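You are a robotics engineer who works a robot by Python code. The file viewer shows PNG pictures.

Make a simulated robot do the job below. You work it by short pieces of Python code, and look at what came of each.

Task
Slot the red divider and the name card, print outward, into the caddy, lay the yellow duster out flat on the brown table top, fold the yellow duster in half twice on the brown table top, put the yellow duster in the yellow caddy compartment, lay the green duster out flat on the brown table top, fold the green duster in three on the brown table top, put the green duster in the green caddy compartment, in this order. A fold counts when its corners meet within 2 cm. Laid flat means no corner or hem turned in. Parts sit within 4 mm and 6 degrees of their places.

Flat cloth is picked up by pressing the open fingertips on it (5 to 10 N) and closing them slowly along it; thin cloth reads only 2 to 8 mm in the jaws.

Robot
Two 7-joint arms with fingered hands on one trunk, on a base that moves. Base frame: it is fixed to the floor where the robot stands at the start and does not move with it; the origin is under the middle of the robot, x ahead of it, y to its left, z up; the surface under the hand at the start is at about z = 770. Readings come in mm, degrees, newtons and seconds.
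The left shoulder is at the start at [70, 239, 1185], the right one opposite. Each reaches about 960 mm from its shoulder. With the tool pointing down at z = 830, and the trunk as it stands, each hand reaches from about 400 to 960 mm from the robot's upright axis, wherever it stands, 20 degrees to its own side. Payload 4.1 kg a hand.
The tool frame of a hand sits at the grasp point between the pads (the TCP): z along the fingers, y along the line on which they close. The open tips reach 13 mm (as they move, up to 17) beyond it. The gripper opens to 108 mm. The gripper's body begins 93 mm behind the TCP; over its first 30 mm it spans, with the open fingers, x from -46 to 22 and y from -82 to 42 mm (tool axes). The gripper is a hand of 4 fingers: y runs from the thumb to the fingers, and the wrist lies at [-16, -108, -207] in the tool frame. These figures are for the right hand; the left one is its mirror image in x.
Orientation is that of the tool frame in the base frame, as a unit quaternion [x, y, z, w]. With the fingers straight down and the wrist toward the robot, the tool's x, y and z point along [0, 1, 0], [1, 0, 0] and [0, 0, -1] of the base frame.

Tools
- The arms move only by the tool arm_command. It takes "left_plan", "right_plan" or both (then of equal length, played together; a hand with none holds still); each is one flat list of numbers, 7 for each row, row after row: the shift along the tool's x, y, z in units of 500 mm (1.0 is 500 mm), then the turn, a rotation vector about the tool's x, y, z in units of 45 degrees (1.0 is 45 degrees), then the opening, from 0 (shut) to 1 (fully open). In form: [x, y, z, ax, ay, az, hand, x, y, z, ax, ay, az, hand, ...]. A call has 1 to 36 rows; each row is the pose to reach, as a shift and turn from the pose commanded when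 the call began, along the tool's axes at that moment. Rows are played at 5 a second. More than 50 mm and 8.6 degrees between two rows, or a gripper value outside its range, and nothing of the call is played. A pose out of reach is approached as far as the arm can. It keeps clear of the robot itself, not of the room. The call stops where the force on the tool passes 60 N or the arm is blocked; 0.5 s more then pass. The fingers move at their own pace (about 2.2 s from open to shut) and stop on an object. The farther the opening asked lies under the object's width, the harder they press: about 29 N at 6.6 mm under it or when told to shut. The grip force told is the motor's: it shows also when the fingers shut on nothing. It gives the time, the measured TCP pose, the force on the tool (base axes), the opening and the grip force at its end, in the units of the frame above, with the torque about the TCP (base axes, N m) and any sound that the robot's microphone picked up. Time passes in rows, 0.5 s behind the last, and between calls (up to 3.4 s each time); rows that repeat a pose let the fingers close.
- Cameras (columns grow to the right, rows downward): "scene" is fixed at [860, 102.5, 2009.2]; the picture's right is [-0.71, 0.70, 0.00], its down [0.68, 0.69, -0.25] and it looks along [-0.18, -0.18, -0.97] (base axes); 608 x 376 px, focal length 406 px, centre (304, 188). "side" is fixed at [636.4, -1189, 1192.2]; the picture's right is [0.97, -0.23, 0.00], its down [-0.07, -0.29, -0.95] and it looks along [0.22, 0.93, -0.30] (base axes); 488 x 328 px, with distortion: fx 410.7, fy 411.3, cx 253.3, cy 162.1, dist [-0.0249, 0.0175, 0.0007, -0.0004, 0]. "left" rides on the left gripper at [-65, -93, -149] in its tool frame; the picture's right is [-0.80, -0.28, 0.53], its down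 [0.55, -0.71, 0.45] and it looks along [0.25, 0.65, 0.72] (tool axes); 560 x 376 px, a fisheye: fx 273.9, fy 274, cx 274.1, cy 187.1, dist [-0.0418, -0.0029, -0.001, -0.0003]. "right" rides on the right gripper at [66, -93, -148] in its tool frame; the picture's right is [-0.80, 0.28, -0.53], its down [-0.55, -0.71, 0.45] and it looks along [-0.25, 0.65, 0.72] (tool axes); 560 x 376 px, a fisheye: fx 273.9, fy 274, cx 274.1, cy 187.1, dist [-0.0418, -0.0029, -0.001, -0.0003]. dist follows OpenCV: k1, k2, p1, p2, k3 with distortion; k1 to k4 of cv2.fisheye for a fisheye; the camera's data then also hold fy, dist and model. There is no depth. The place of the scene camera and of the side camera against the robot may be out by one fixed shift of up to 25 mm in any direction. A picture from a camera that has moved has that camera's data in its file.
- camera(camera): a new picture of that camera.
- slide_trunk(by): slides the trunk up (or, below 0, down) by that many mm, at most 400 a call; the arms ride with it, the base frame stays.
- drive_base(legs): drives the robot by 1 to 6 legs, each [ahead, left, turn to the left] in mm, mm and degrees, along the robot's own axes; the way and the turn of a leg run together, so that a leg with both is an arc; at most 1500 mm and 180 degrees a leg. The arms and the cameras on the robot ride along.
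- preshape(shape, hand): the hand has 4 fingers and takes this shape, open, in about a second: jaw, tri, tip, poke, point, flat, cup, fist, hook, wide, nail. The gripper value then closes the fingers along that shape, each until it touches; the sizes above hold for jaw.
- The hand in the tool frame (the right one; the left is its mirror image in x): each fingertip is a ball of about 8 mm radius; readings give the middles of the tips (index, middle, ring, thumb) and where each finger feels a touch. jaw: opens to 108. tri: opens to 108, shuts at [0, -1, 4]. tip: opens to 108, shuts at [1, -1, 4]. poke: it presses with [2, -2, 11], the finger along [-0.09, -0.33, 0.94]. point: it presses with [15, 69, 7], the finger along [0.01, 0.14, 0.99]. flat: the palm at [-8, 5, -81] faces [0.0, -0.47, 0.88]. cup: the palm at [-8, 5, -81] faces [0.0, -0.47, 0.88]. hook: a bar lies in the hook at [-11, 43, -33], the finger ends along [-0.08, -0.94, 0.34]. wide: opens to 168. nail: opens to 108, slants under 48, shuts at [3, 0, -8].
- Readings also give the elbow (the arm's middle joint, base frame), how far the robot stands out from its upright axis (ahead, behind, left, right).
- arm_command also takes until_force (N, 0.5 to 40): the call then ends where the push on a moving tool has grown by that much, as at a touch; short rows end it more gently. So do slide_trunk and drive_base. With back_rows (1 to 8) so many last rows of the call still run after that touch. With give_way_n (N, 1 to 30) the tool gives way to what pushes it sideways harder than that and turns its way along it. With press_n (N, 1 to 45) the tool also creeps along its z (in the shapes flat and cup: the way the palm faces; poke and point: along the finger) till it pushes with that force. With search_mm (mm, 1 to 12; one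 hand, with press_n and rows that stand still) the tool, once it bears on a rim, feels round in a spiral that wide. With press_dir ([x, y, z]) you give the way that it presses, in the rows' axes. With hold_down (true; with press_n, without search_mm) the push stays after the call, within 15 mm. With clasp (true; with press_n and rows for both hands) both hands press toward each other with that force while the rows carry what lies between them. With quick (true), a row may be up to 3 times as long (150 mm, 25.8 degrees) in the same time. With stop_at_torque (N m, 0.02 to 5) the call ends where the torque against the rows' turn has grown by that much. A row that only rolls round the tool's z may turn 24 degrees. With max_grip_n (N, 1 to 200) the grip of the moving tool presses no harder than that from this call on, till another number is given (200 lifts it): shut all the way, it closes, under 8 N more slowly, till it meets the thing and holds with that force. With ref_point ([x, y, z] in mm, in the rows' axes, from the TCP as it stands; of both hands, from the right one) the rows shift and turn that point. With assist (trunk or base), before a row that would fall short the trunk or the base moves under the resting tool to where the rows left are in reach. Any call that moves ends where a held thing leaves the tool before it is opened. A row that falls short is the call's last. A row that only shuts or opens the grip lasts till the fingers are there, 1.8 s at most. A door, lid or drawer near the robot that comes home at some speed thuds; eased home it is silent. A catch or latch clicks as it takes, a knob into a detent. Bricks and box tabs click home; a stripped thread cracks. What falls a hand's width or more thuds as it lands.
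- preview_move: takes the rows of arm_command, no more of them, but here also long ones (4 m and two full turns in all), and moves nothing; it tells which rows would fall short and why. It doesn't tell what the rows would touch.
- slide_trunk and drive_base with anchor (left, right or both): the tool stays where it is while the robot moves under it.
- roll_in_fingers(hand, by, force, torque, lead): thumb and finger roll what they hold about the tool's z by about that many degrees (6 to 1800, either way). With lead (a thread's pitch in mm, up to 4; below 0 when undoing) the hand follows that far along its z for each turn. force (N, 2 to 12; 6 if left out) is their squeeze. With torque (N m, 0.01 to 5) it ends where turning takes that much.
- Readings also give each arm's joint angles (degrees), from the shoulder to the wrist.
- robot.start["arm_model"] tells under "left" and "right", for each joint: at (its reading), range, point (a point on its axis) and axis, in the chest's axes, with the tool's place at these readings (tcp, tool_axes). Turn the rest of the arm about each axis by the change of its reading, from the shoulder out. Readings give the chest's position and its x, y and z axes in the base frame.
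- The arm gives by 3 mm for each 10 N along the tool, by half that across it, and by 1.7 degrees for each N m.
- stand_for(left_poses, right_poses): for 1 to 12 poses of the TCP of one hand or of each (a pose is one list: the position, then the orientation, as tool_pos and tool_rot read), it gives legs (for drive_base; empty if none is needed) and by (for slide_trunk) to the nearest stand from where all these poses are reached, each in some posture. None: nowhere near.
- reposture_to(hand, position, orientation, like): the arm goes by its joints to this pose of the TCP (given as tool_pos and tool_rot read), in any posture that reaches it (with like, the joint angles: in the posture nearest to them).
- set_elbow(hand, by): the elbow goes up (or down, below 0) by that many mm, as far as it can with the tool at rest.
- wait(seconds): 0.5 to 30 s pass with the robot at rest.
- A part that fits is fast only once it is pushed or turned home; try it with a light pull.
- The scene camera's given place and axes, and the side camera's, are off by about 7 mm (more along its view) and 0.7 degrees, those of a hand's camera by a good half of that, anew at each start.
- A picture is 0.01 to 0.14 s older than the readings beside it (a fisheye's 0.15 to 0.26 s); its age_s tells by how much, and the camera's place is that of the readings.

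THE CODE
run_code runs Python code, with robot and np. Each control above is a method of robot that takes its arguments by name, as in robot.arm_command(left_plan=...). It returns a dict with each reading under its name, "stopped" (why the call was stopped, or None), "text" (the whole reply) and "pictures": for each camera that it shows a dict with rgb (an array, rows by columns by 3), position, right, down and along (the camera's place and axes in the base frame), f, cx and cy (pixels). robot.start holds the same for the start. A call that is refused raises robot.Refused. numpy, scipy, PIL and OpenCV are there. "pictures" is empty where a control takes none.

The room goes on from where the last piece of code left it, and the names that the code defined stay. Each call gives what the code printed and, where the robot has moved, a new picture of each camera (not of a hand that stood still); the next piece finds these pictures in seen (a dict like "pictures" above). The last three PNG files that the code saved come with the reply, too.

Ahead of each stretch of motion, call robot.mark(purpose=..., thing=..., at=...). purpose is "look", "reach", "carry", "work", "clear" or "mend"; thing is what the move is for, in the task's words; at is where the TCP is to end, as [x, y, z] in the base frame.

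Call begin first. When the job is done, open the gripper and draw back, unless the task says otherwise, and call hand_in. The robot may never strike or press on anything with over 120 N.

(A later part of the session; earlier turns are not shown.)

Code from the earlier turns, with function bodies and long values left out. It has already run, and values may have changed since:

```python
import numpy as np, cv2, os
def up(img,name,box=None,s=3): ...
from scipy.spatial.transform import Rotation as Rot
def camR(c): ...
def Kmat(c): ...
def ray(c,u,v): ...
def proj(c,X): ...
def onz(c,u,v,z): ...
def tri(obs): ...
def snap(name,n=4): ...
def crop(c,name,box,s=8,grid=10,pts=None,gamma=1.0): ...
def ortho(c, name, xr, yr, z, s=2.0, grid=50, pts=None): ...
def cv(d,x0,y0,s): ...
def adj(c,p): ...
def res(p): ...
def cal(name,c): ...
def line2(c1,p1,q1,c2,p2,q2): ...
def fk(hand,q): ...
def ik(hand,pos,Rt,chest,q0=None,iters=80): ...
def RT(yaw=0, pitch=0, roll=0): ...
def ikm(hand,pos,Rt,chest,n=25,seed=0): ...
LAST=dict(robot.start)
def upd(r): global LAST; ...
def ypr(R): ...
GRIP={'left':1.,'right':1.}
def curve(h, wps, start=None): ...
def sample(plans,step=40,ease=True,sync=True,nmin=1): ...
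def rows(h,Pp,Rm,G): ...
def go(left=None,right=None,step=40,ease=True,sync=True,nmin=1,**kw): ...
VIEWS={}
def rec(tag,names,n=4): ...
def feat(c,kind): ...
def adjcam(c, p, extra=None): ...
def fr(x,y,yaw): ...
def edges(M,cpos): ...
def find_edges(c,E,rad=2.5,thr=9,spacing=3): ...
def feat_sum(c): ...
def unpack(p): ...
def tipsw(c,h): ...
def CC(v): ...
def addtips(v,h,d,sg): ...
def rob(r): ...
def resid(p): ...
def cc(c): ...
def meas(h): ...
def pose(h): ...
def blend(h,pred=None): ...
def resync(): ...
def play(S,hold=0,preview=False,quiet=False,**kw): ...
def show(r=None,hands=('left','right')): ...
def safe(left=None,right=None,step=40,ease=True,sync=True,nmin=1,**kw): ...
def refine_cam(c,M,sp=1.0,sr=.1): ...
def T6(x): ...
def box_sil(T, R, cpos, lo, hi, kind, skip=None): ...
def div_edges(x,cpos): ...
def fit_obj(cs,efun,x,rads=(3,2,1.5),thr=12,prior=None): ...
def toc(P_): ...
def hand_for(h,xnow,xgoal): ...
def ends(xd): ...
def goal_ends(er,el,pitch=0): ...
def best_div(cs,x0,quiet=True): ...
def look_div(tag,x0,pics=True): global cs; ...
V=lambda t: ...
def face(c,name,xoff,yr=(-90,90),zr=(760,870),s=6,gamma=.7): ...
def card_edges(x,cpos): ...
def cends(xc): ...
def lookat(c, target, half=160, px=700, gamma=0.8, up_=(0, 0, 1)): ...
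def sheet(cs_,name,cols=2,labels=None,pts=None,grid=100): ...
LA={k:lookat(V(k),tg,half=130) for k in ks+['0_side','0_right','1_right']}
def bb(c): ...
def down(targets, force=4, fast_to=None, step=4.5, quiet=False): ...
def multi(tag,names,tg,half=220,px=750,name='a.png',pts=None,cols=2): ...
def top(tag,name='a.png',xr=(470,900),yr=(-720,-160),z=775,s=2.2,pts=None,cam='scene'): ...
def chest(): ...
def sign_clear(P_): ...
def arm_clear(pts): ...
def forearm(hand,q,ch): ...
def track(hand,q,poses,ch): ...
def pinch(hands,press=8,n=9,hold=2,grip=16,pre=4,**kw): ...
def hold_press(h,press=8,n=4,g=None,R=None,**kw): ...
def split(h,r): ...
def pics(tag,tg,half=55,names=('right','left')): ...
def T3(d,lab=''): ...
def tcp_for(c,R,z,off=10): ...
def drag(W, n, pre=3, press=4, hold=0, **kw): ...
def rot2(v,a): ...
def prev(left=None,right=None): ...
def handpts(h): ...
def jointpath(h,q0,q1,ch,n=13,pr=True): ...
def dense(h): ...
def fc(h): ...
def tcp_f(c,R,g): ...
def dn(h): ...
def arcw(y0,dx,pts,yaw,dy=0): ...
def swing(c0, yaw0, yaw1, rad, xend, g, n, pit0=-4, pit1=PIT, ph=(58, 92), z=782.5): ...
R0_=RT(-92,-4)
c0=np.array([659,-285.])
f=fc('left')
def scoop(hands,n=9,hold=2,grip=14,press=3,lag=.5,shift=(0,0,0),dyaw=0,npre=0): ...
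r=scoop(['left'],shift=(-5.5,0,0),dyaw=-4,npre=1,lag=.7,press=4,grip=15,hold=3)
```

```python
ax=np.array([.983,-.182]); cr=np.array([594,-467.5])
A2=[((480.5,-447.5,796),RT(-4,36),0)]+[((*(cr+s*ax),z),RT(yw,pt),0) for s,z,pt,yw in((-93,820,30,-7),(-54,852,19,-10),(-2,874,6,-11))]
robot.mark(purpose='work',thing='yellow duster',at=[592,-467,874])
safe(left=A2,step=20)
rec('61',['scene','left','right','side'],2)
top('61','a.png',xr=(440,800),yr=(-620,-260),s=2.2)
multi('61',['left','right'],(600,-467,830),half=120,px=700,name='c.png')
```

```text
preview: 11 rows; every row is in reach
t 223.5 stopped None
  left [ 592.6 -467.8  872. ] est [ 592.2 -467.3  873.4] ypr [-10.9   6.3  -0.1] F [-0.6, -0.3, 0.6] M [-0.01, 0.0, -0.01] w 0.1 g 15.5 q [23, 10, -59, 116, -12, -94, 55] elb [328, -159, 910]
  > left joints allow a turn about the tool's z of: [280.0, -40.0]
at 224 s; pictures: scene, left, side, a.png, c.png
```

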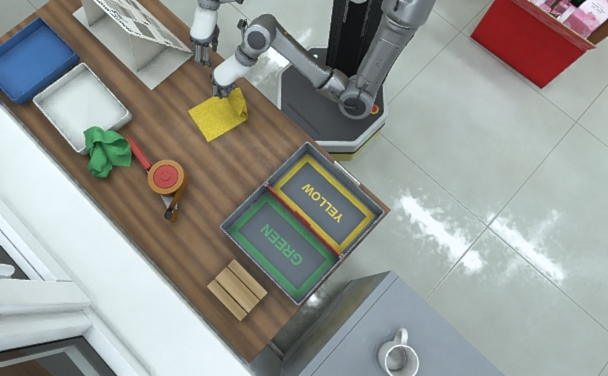

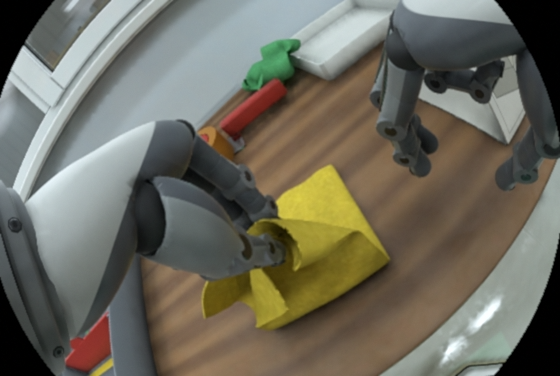

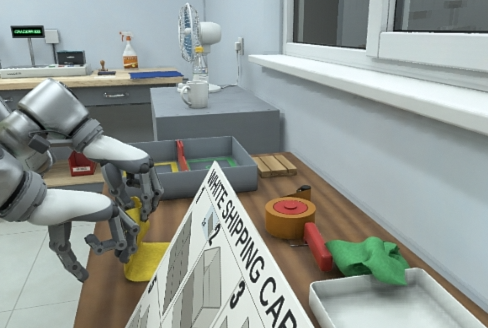

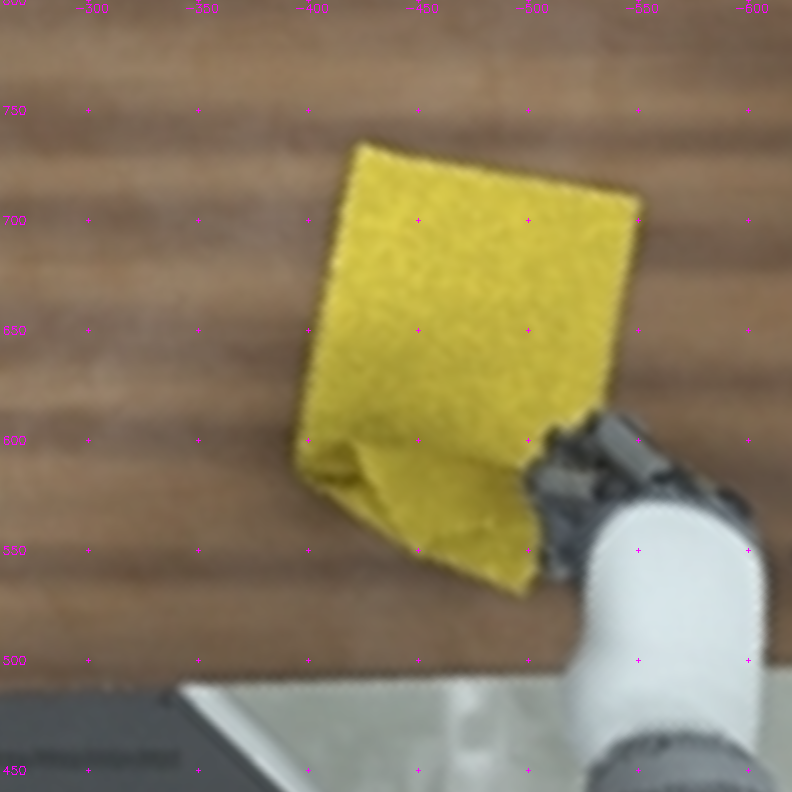

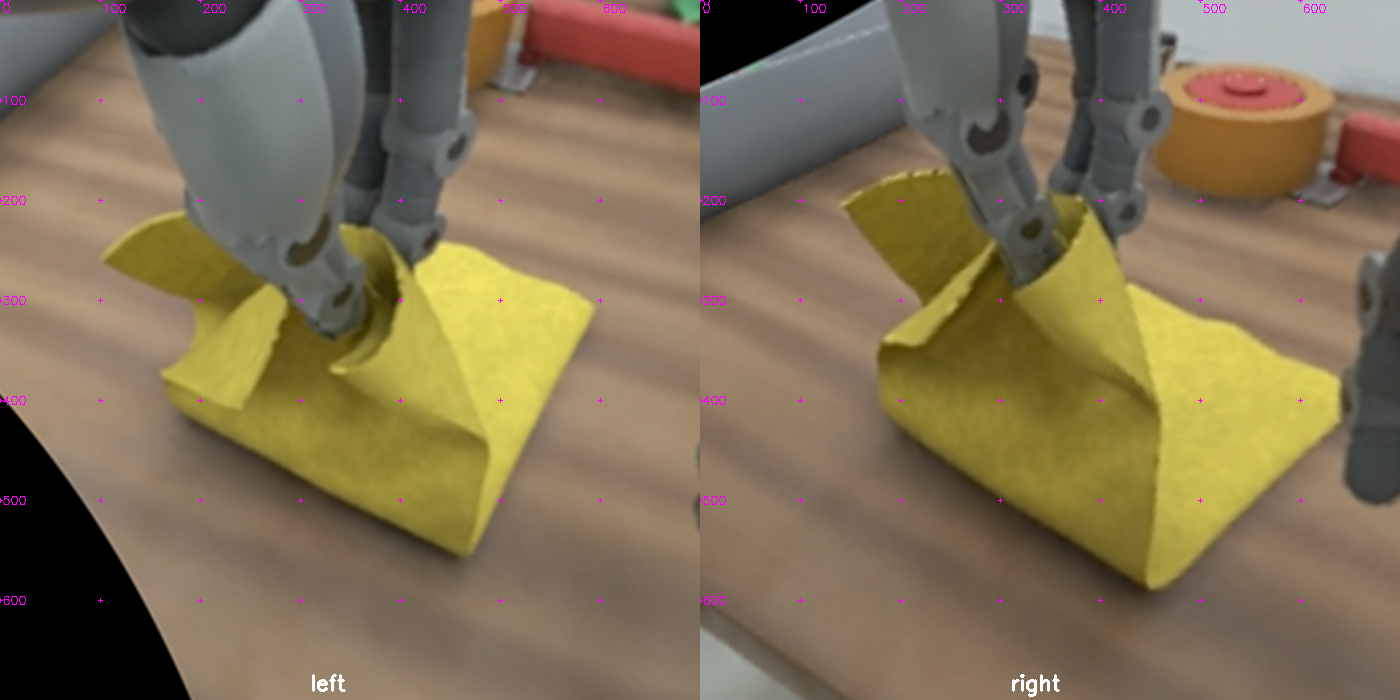

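```python
cr=np.array([594,-466.5])
A3=[((*(cr+s*ax),z),RT(-11,pt),0) for s,z,pt in((48,849,-4),(87,818,-12),(109,799,-16))]
robot.mark(purpose='work',thing='yellow duster',at=[701,-486,799])
safe(left=A3,step=18)
rec('62',['scene','left','right','side'],2)
top('62','a.png',xr=(500,800),yr=(-620,-320),s=2.6)
multi('62',['left','right'],(670,-480,790),half=110,px=700,name='c.png')
```

```text
preview: 9 rows; every row is in reach
t 226.9 stopped None
  left [ 700.6 -486.4  797.3] est [ 701.  -486.4  798.5] ypr [-11.  -16.1   0. ] F [-0.8, -0.2, -0.3] M [0.05, 0.02, -0.02] w 0.1 g 14.9 q [43, 8, -55, 83, 23, -86, 54] elb [447, -195, 986]
  > left joints allow a turn about the tool's z of: [100.0, -70.0]
at 227 s; pictures: scene, left, side, a.png, c.png
```

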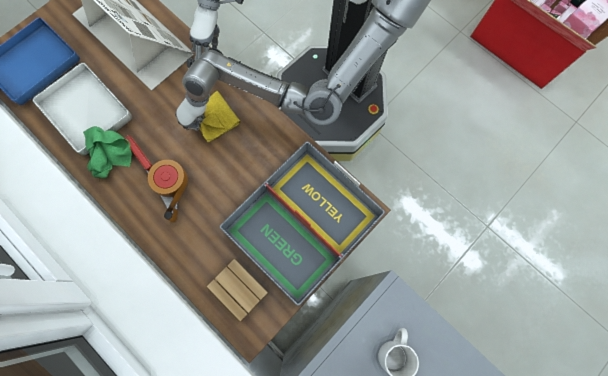

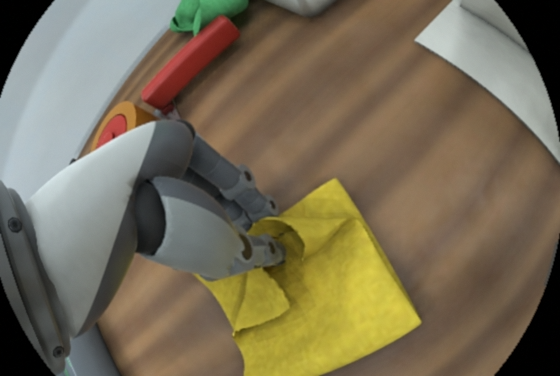

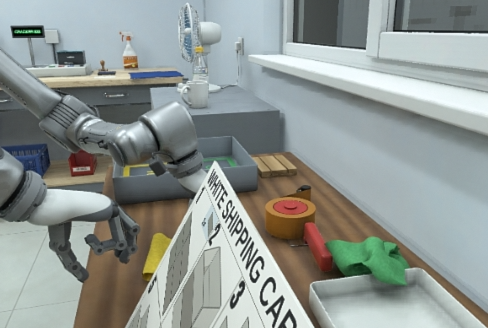

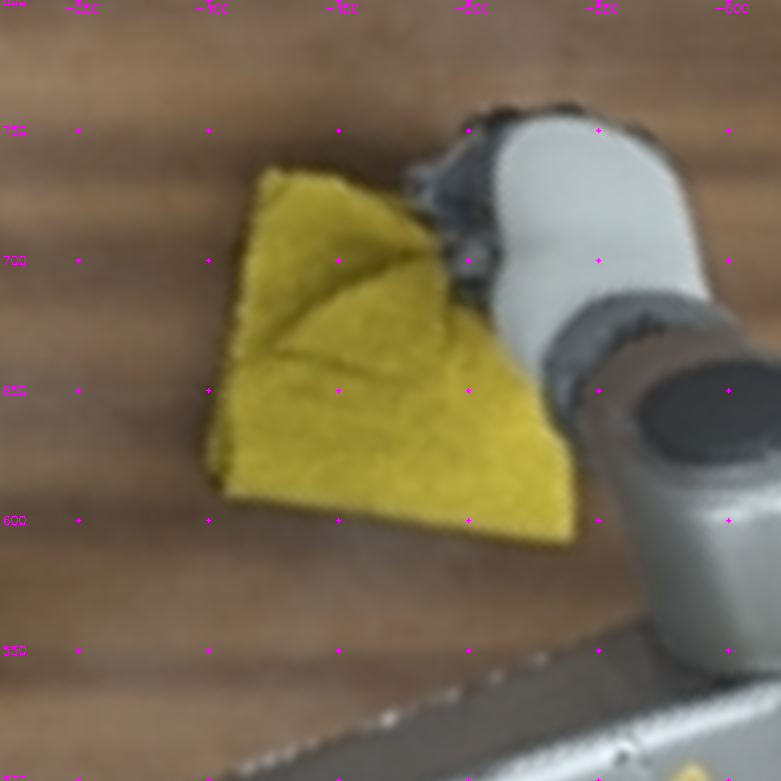

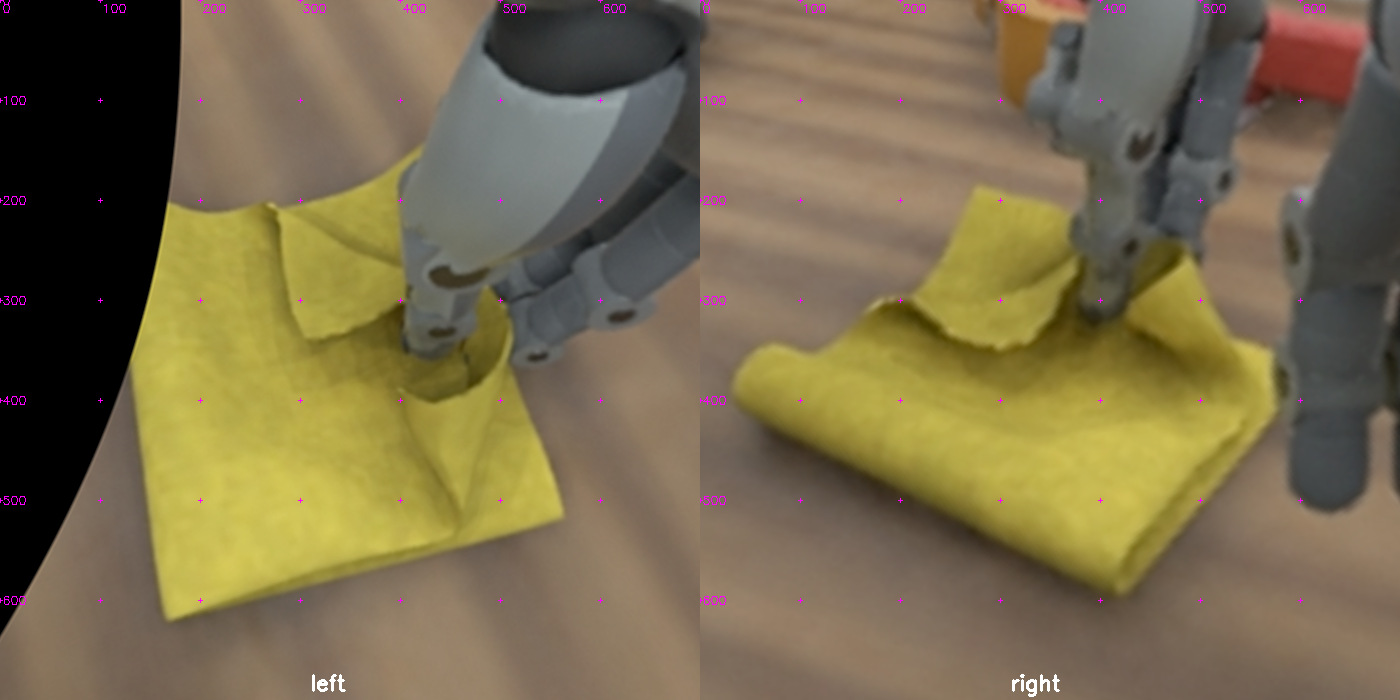

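```python
robot.mark(purpose='clear',thing='yellow duster',at=[715,-489,840])
p0,Rs=pose('left'); k=np.arange(1,10); s=np.minimum(1,k/5); sl=np.clip((k-.7)/5,0,1); u=np.clip((k-6)/3,0,1)
S={'left':(p0+np.outer(sl,[15,-3,0])+np.outer(u**1.5,[0,0,40]),np.array([RT(-11,-16+12*a) for a in sl]),.42*s)}
r=play(S)
rec('63',['scene','left','right','side'],2)
top('63','a.png',xr=(500,800),yr=(-620,-320),s=2.6)
multi('63',['left','right'],(670,-480,790),half=110,px=700,name='c.png')
```

```text
t 230.1 stopped None
  left [ 716.8 -486.6  836.7] est [ 716.2 -488.5  838. ] ypr [-11.   -3.9   0.1] F [0.1, -0.4, -0.4] M [0.0, 0.0, 0.0] w 45.0 g 0.0 q [42, 10, -56, 91, 13, -83, 58] elb [444, -172, 986]
  > left joints allow a turn about the tool's z of: [130.0, -70.0]
at 230 s; pictures: scene, left, side, a.png, c.png
```

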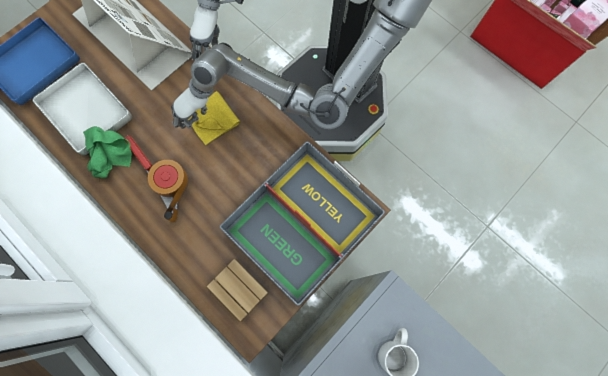

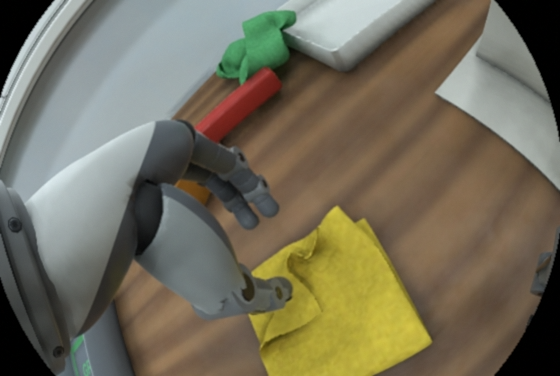

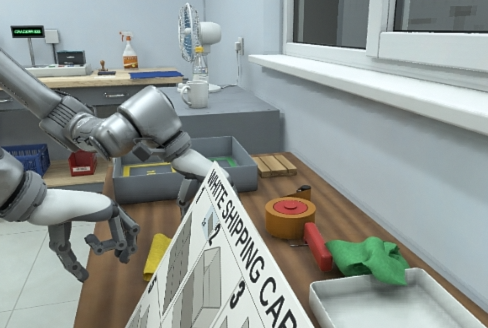

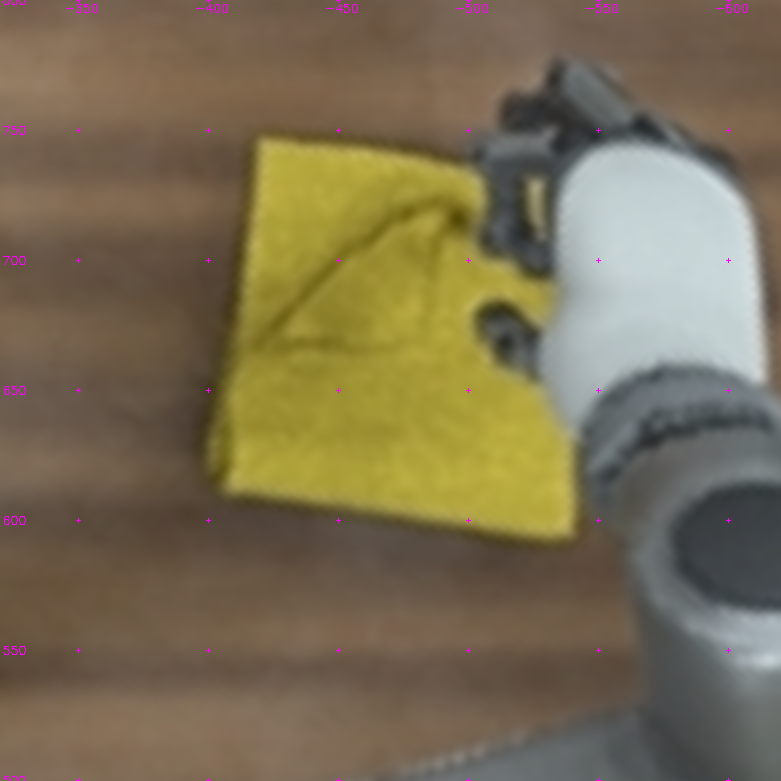

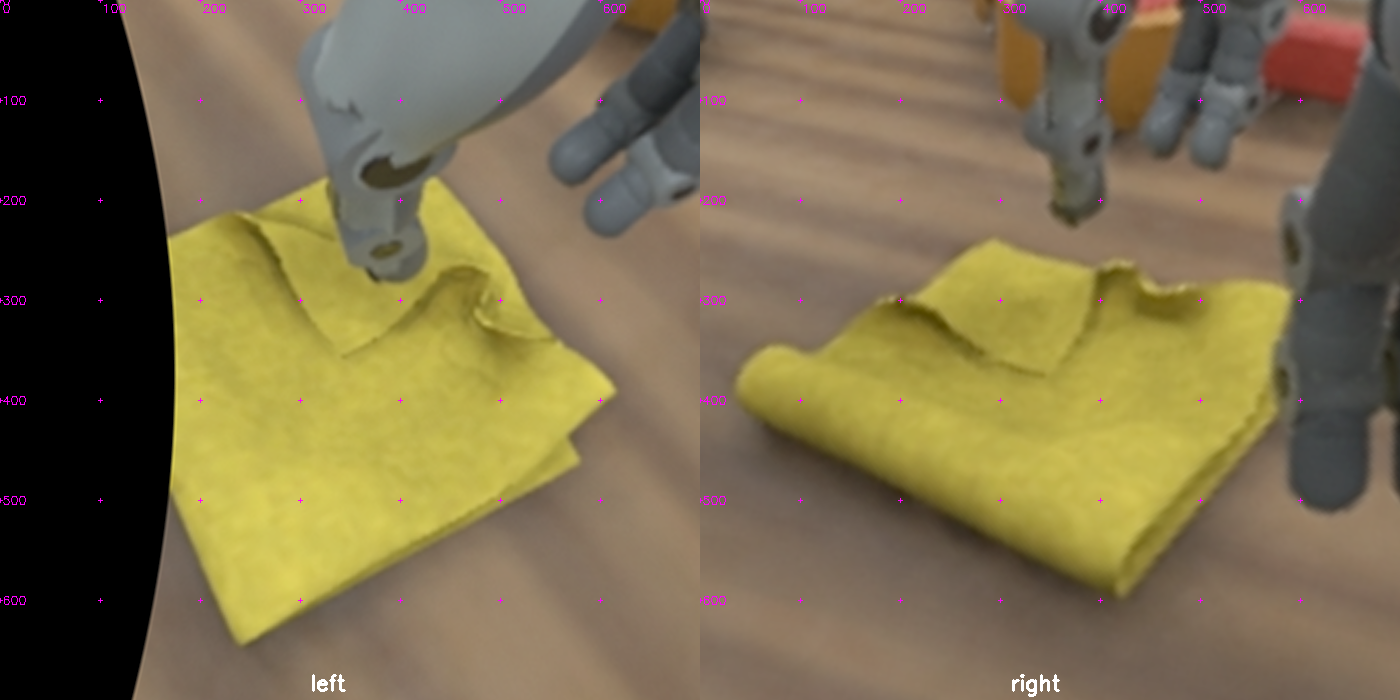

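```python
tip=T3({'63_left':(343,356),'63_right':(346,374)},'ear tip')
c1=T3({'63_left':(238,213),'63_right':(195,297)},'crease left')
c2=T3({'63_left':(462,268),'63_right':(420,262)},'crease far')
c3=T3({'63_left':(436,177),'63_right':(295,239)},'inner corner')
print('upper right',[onz(LA['63_left'],616,391,z).round(1) for z in(778,784,790)],'lower right',onz(LA['63_left'],579,461,774).round(1))
print('spine',T3({'63_left':(242,645),'63_right':(420,598)}))
n_=np.array([.795,.607]); Rr_=RT(37,2)
wr=[((610,-535,845),RT(32,5),.2),((669,-481,800),Rr_,.08),((690,-465,790),Rr_,.55),((700,-455,840),Rr_,.55)]
wl=[((660,-380,870),RT(-15,0),.42)]+[((610,-290,870),RT(-15,8),.42)]*3
prev(wl,wr); track('right',np.array(LAST['right_joint angles']),[(a[0],a[1]) for a in wr],chest())
```

```text
ear tip [ 669.2 -478.2  780.8] [[2, 2], [-2, -1]]
crease left [ 668.3 -423.4  796.9] [[4, 5], [-5, -3]]
crease far [ 712.2 -484.6  800.6] [[5, 4], [-6, -2]]
inner corner [ 737.5 -434.3  781. ] [[-15, -12], [18, 6]]
upper right [array([ 733.3, -539.9,  778. ]), array([ 730.1, -540. ,  784. ]), array([ 726.9, -540. ,  790. ])] lower right [ 709.1 -549.4  774. ]
 [ 594.4 -531.5  777.4] [[5, 5], [-8, -2]]
spine [ 594.43293843 -531.48263929  777.3754952 ]
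every row is in reach
left fingertips at the last pose, as now bent (base frame): [[637.0, -307.0, 870.0], [642.0, -289.0, 870.0], [602.0, -259.0, 929.0], [582.0, -279.0, 863.0]]
right fingertips at the last pose, as now bent (base frame): [[718.0, -428.0, 838.0], [730.0, -444.0, 838.0], [709.0, -481.0, 901.0], [677.0, -475.0, 837.0]]
   (610, -535, 845) [40, 53, -78, 125, 11, -56, 66] err 0 elb [ 393. -930. 1085.] sign 156
   (669, -481, 800) [47, 43, -81, 108, 20, -49, 59] err 0 elb [ 446. -865. 1074.] sign 147
   (690, -465, 790) [49, 39, -81, 103, 21, -47, 58] err 0 elb [ 458. -843. 1069.] sign 138
   (700, -455, 840) [54, 40, -80, 107, 27, -51, 58] err 0 elb [ 477. -843. 1099.] sign 139
at 230 s; pictures: scene, side
```

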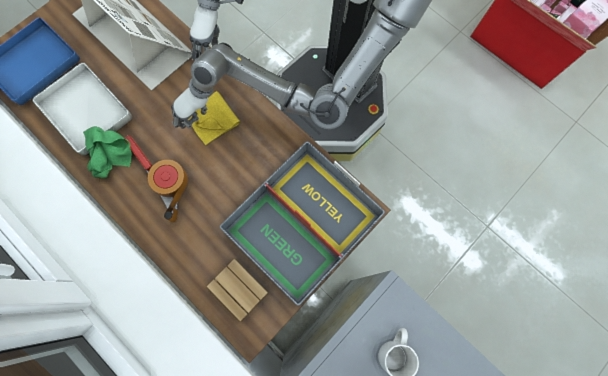

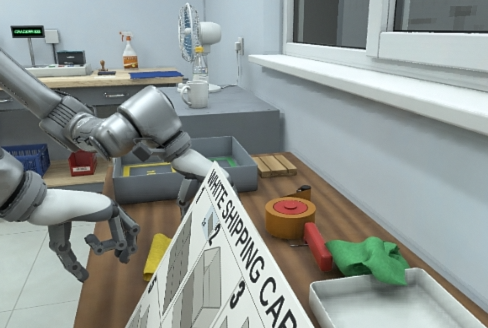

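```python
def tcp_t(c,R,h='left'): return np.array(c,float)-R@np.array(LAST[h+'_fingertips'][3])
Rb=RT(-11,12); n_=np.array([.806,.592,0]); t0=np.array([669,-478,791.])
robot.mark(purpose='mend',thing='yellow duster',at=tcp_t(t0+88*n_+[0,0,35],Rb).tolist())
W=[(tcp_t(t0-6*n_+[0,0,14],Rb),Rb,.42),(tcp_t(t0-3*n_+[0,0,1],Rb),Rb,.42),(tcp_t(t0+20*n_,Rb),Rb,.42),(tcp_t(t0+50*n_,Rb),Rb,.42),(tcp_t(t0+72*n_+[0,0,3],Rb),Rb,.42),(tcp_t(t0+88*n_+[0,0,20],Rb),Rb,.42),(tcp_t(t0+88*n_+[0,0,45],Rb),Rb,.42)]
safe(left=W,step=12)
rec('64',['scene','left','right','side'],2)
top('64','a.png',xr=(500,800),yr=(-620,-320),s=2.6)
multi('64',['left','right'],(675,-480,785),half=110,px=700,name='c.png')
```

```text
preview: 20 rows; every row is in reach
t 234.5 stopped None
  left [ 768.8 -433.5  843.5] est [ 768.9 -434.6  844.5] ypr [-10.9  12.1  -0.2] F [-0.1, -1.2, -0.7] M [0.0, 0.0, -0.01] w 45.0 g 0.0 q [39, 20, -59, 93, 1, -68, 64] elb [434, -112, 984]
  > left joints allow a turn about the tool's z of: [70.0, -90.0]
at 235 s; pictures: scene, left, side, a.png, c.png
```

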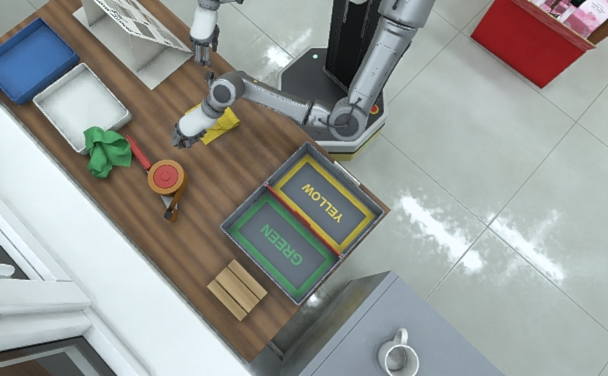

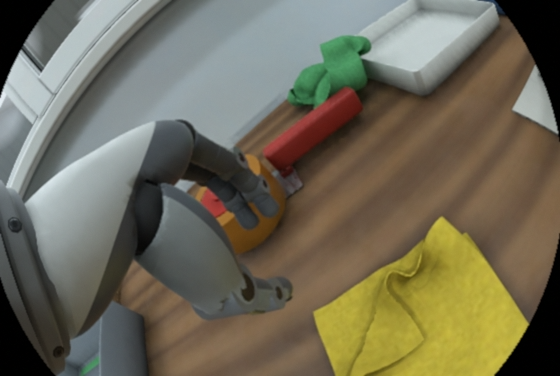

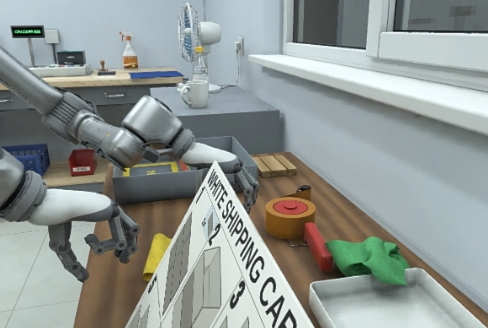

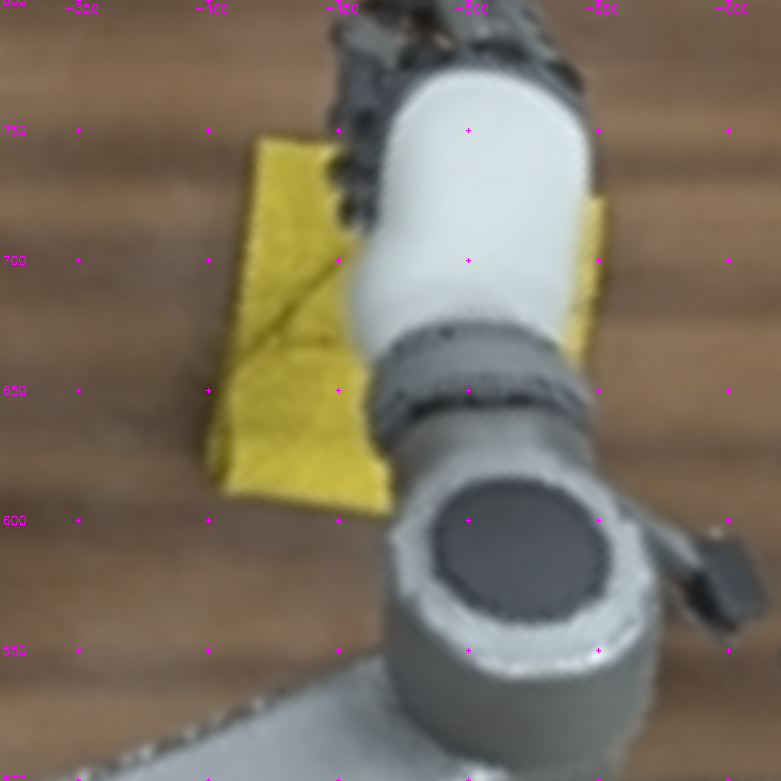

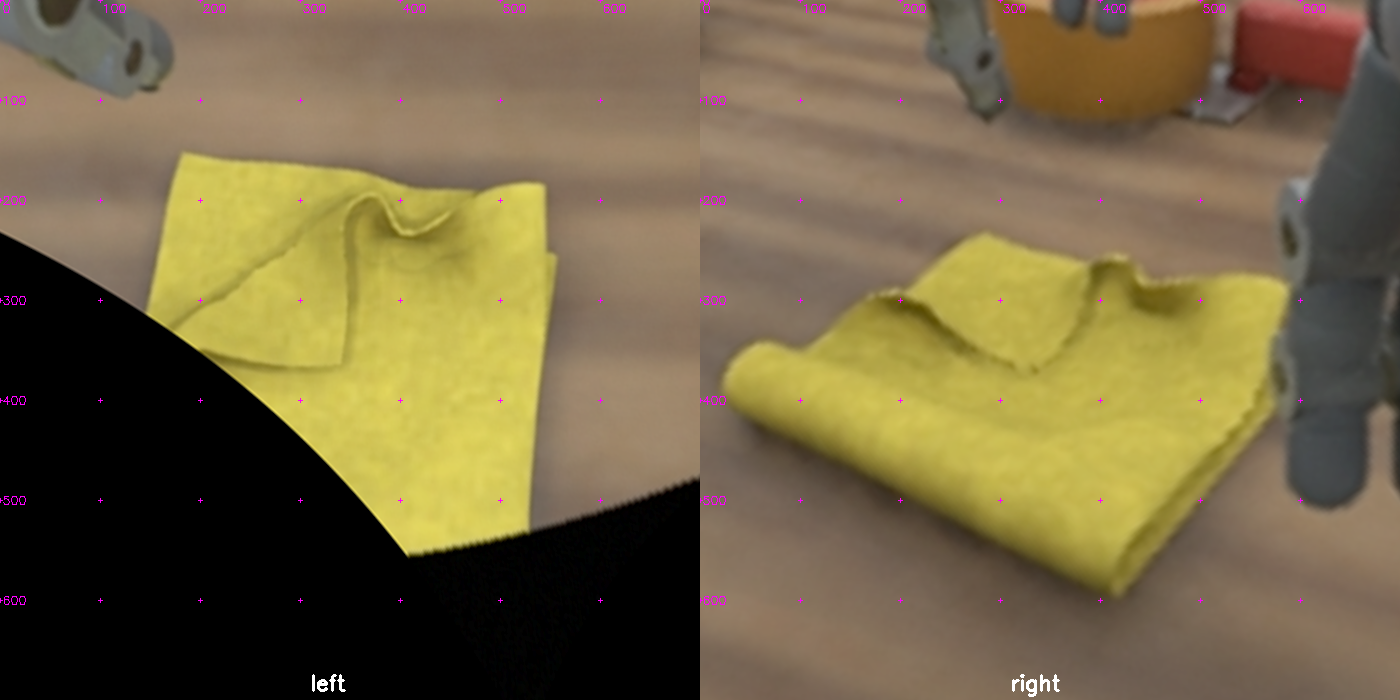

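```python
tip=T3({'63_left':(343,356),'64_left':(342,363),'64_right':(335,372)},'ear tip')
T3({'63_left':(462,268),'64_left':(368,196),'64_right':(418,258)},'crease far')
T3({'63_left':(436,177),'64_left':(182,153),'64_right':(286,233)},'inner corner')
T3({'63_left':(616,391),'64_left':(545,184)},'upper right')
T3({'63_left':(579,461),'64_left':(556,254)},'lower right')
T3({'63_left':(482,320),'64_left':(405,232),'64_right':(455,290)},'kink')
multi('64',['left','right'],(695,-465,785),half=60,px=750,name='a.png')
top('64','b.png',xr=(580,780),yr=(-580,-390),s=4.5,cam='left',z=780)
```

```text
ear tip [ 670.7 -477.   778.5] [[3, -1], [-2, 4], [1, 0]]
crease far [ 717.2 -484.   797.3] [[14, 0], [-3, 12], [-6, -3]]
inner corner [ 746.1 -425.6  773. ] [[-14, -25], [19, 5], [9, 8]]
upper right [ 725.8 -540.2  794.6] [[4, -2], [-1, 4]]
lower right [ 710.  -549.5  775.2] [[3, -2], [-1, 4]]
kink [ 711.8 -498.4  790.1] [[7, -1], [5, 2], [-9, 1]]
at 235 s; pictures: a.png, b.png
```

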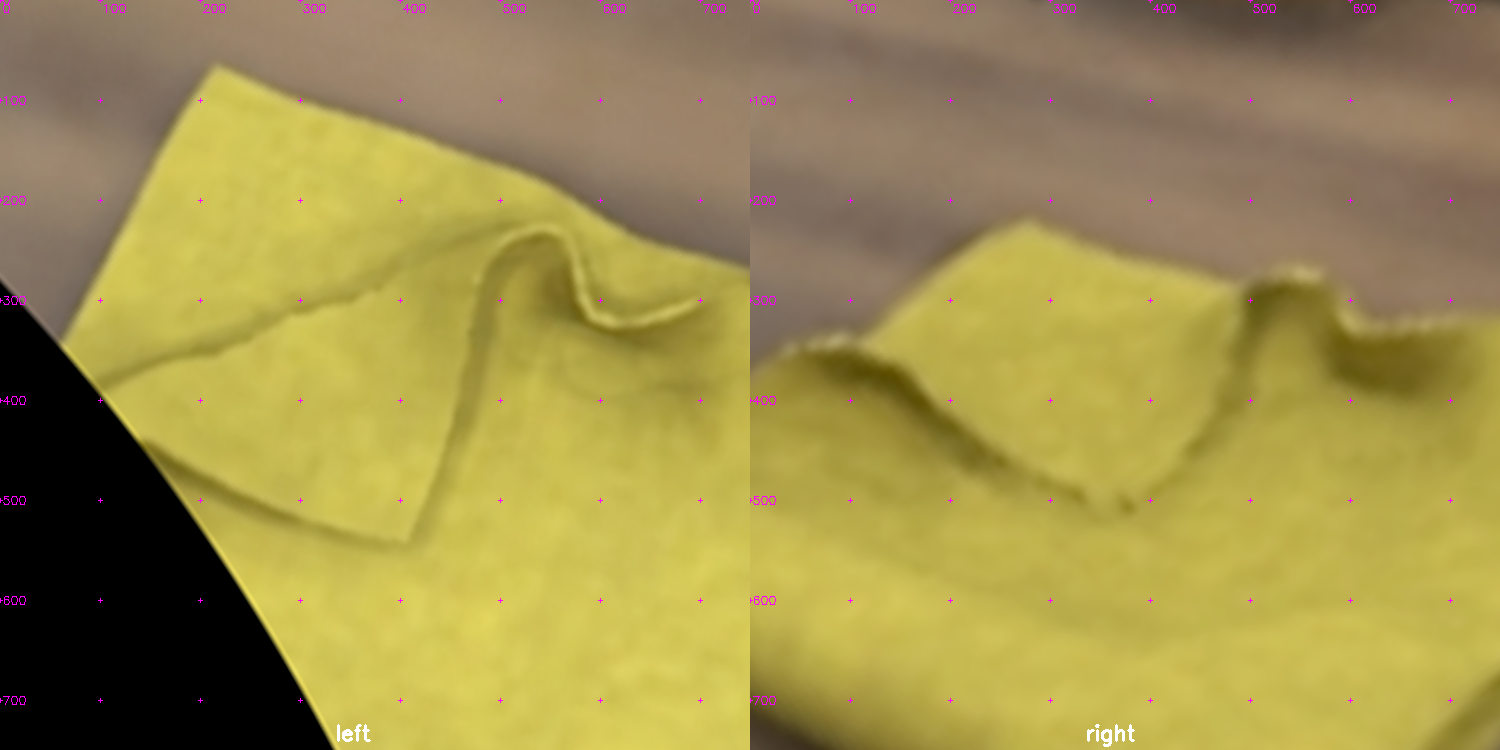

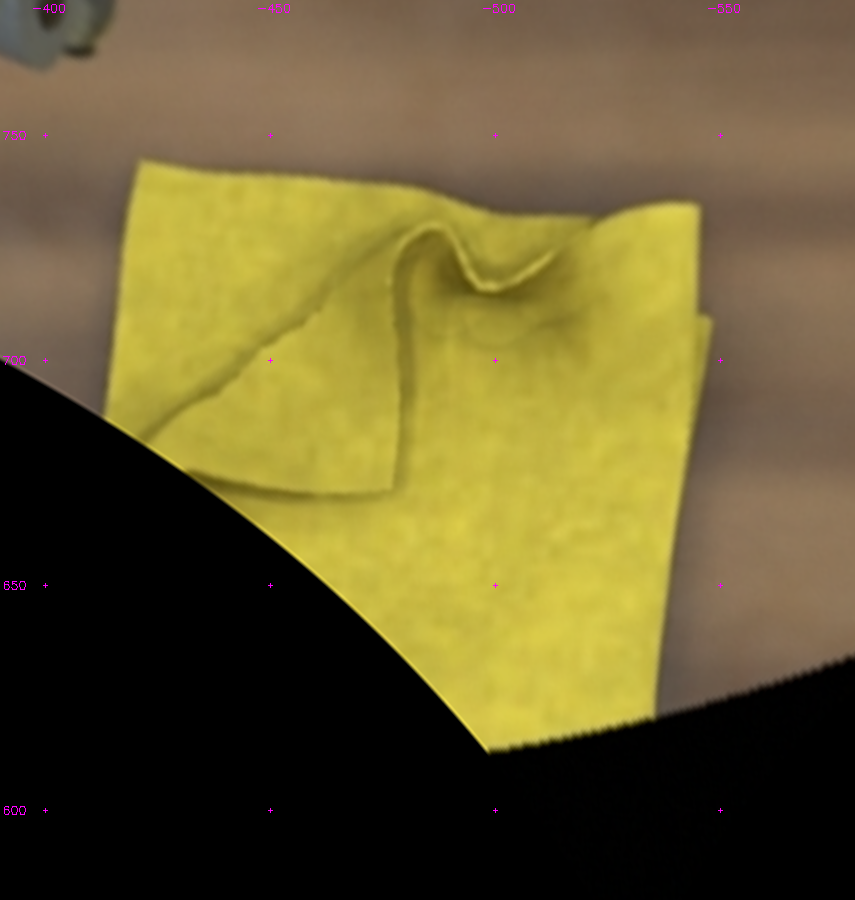

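```python
Rr_=RT(36.3,2.0); g0=.1; fE=np.array([684.2,-467,782.])
T=tcp_f(fE,Rr_,g0)
robot.mark(purpose='mend',thing='yellow duster',at=T.tolist())
safe(left=[((720,-345,865),RT(-20,8),.42),((690,-300,868),RT(-30,6),.42),((690,-300,868),RT(-30,6),.42)],right=[((565,-580,858),RT(28,8),.25),((645,-502,835),RT(35,3),g0),(T+[0,0,14],Rr_,g0)],step=35)
r=down({'right':(T-[0,0,5],Rr_,g0)},force=2)
r=hold_press('right',4,3)
rec('65',['scene','left','right'],2)
multi('65',['left','right'],(685,-470,785),half=70,px=750,name='a.png')
```

```text
preview: 9 rows; every row is in reach
t 237.5 stopped None
  left [ 691.3 -299.1  867.6] est [ 690.4 -299.7  867.9] ypr [-29.9   6.2  -0.1] F [-0.2, -0.2, -0.5] M [-0.01, -0.01, 0.0] w 45.0 g 0.2 q [34, 46, -56, 118, 24, -59, 45] elb [379, 51, 1039]
  right [ 672.3 -472.2  800.3] est [ 673.  -474.2  799.8] ypr [36.3  2.   0. ] F [-0.5, -0.6, 0.7] M [0.0, -0.01, 0.0] w 10.7 g 0.1 q [47, 42, -80, 108, 19, -50, 59] elb [447, -856, 1068]
  > left joints allow a turn about the tool's z of: [230.0, -80.0]
  > right joints allow a turn about the tool's z of: [90.0, -40.0]
t 239.1 stopped stopped in row 5 (right hand): the force on the tool changed by as much as was asked; the commanded pose now lies on the row's line, as far along as the tool got
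  right [ 674.4 -474.2  788.1] est [ 674.4 -474.2  788.1] ypr [36.3  2.   0. ] F [-0.4, -0.1, 1.0] M [0.01, 0.03, -0.01] w 12.7 g 0.0 q [46, 41, -80, 106, 18, -49, 58] elb [440, -857, 1061]
  > right joints allow a turn about the tool's z of: [110.0, -40.0]
  > stopped in row 5 (right hand): the force on the tool changed by as much as was asked; the commanded pose now lies on the row's line, as far along as the tool got
right stop None z 785.8 pitch 2.2 F tool [ 0.3  0.2 -1.5] M [ -4.  23. -29.] centre of push y 1.2 finger share 0.52 w 8.3 g 1.3 tips [[9.9, 11.3, 4.4], [-9.2, 9.2, 2.8], [1.3, -8.6, 2.2]] None
at 240 s; pictures: scene, right, left, side, a.png
```

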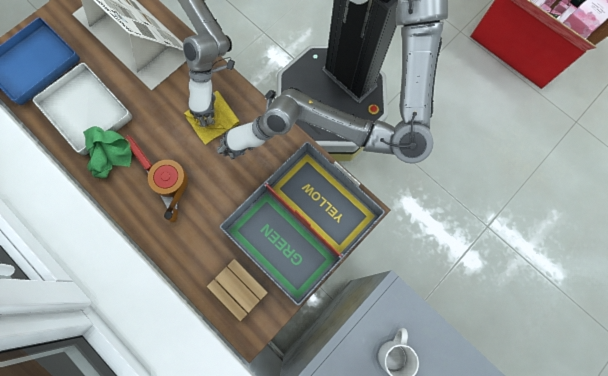

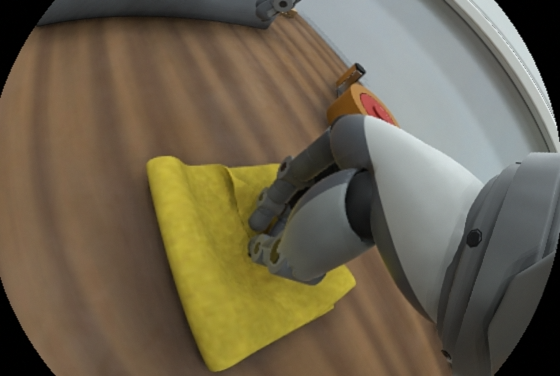

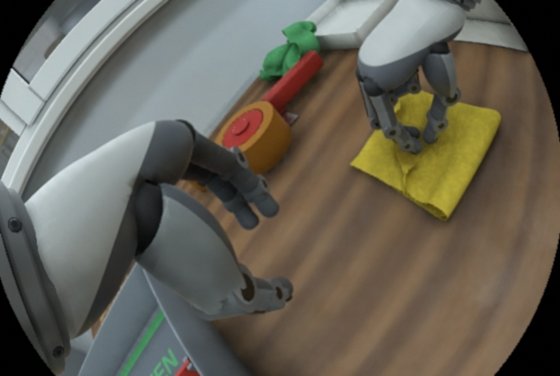

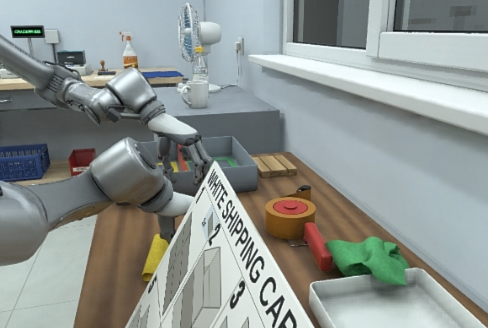

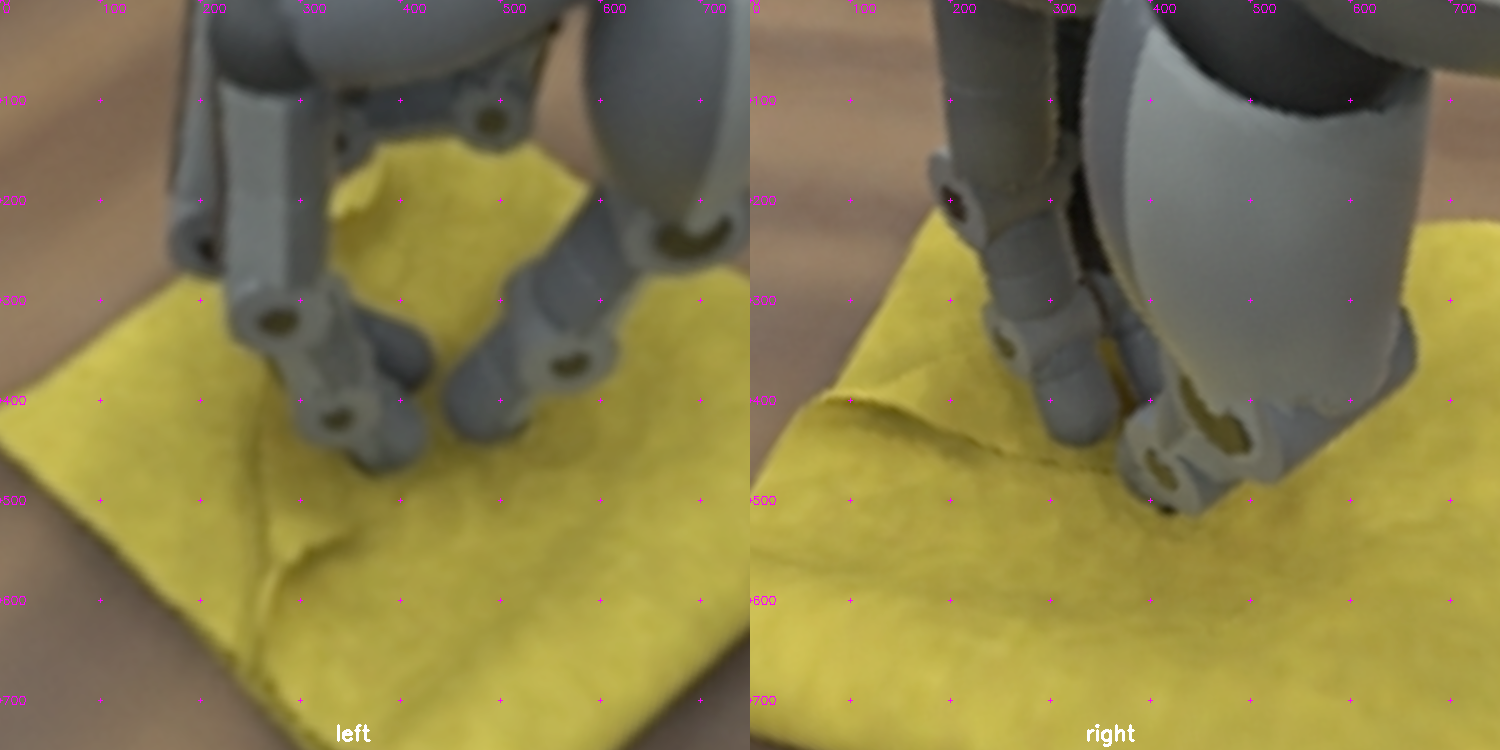

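```python
p0,Rs=pose('right'); k=np.arange(1,10); s=np.minimum(1,k/8); sl=np.clip((k-.6)/8,0,1)
robot.mark(purpose='mend',thing='yellow duster',at=(p0+24*n_).tolist())
S={'right':(p0+np.outer(sl,24*n_),np.array([RT(36.3,2.0-1.2*a) for a in sl]),g0+.46*s)}
r=play(S,press_n=3); split('right',r)
rec('66',['scene','left','right'],2)
multi('66',['left','right'],(695,-460,785),half=80,px=750,name='a.png')
```

```text
t 242.6 stopped None
  right [ 692.4 -460.9  784.9] est [ 692.4 -460.9  784.9] ypr [36.3  0.8 -0.1] F [0.1, -1.0, 3.5] M [0.06, -0.13, -0.02] w 74.4 g 14.3 q [48, 38, -80, 102, 22, -49, 57] elb [457, -836, 1066]
  > right joints allow a turn about the tool's z of: [100.0, -40.0]
right stop None z 784.9 pitch 0.8 F tool [-0.9 -0.5 -3.5] M [-140.  -29.   20.] centre of push y 41.6 finger share 0.95 w 74.4 g 14.3 tips [[9.4, 46.9, 3.2], [-8.6, 45.8, 2.6], [-4.9, -45.4, 2.1]] None
at 243 s; pictures: scene, right, side, a.png
```

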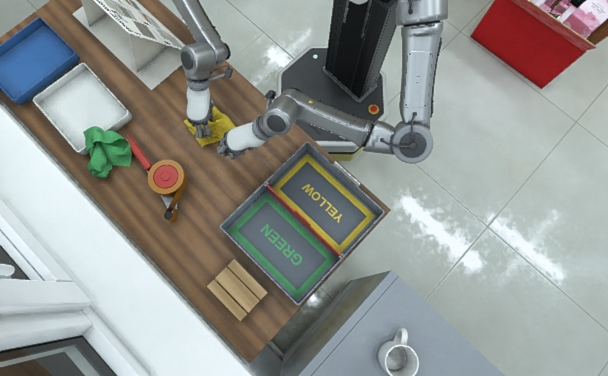

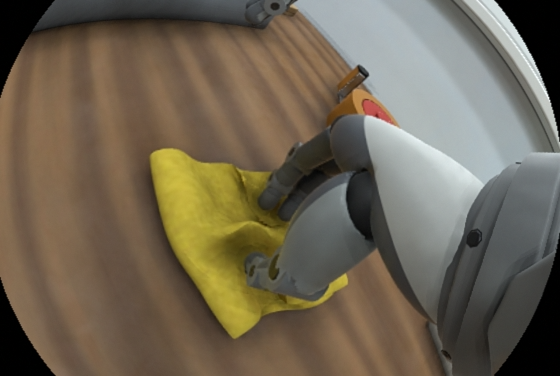

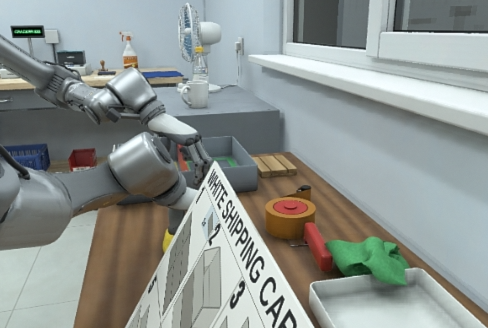

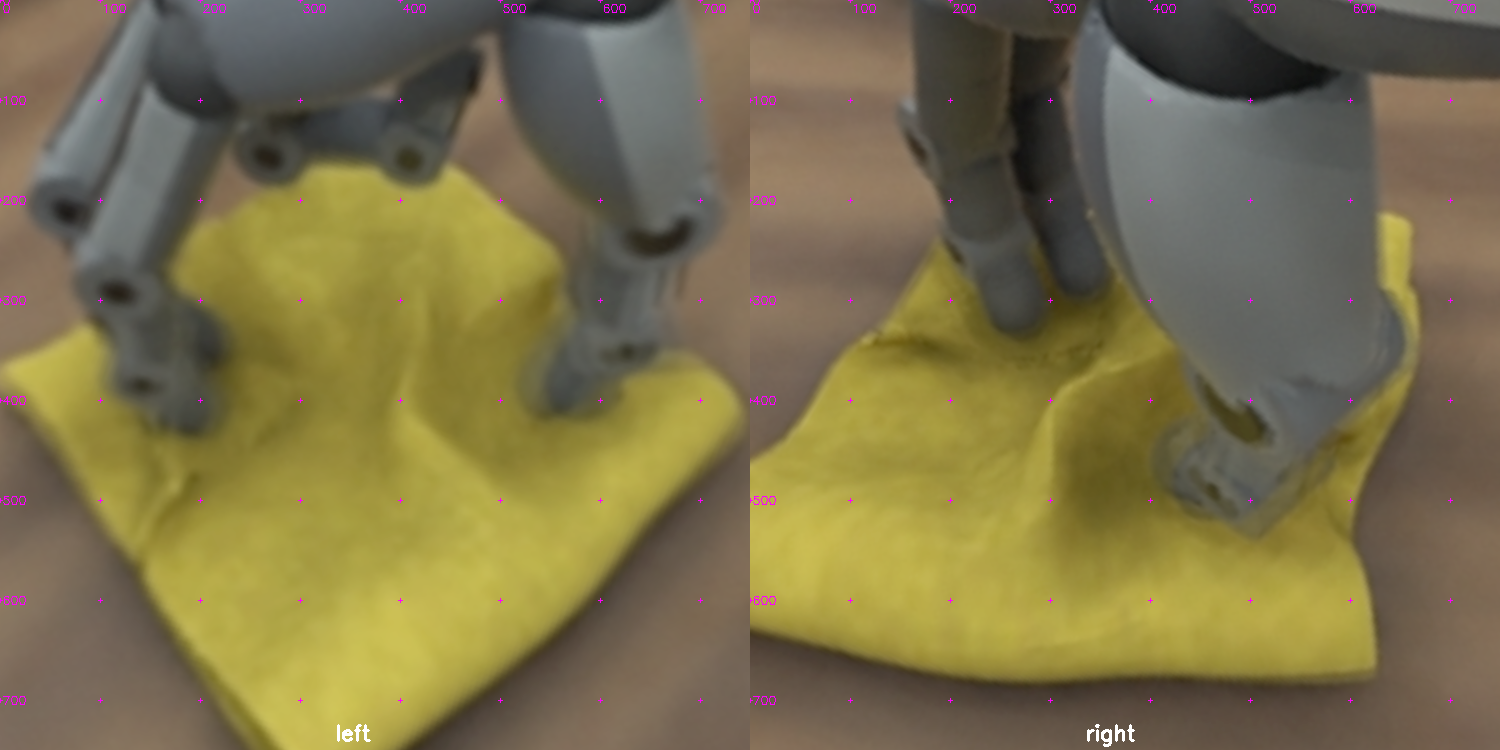

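```python
rec('67',['scene','left','right'],3)
multi('67',['left','right'],(680,-470,785),half=110,px=750,name='a.png')
top('67','b.png',xr=(540,800),yr=(-600,-360),s=3.5,cam='left',z=778)
top('67','c.png',xr=(540,800),yr=(-600,-360),s=3.5,cam='right',z=778)
print(VIEWS['67_right']['tips'], VIEWS['67_right']['tool'])
```

```text
{'left': array([[ -9.5,  30.4,   3.8],
       [  9.2,  29.9,   4.3],
       [ 26.5,  -6.4, -59.9],
       [  3.5, -31.4,   2.4]]), 'right': array([[  9.4,  46.9,   3.2],
       [ -8.6,  45.8,   2.6],
       [-26.2,  -8.5, -59.8],
       [ -4.9, -45.4,   2.1]])} {'left': (array([ 690.97527, -299.22939,  867.81904]), array([[ 0.49939483,  0.86152359,  0.09155277],
       [ 0.86637316, -0.49641089, -0.0545323 ],
       [-0.00153307,  0.10655202, -0.99430595]])), 'right': (array([ 692.4, -460.9,  784.9]), array([[-0.59136817,  0.80630387,  0.01255975],
       [ 0.80639987,  0.59132817,  0.00708786],
       [-0.00171197,  0.01431971, -0.999896  ]]))}
at 244 s; pictures: a.png, b.png, c.png
```

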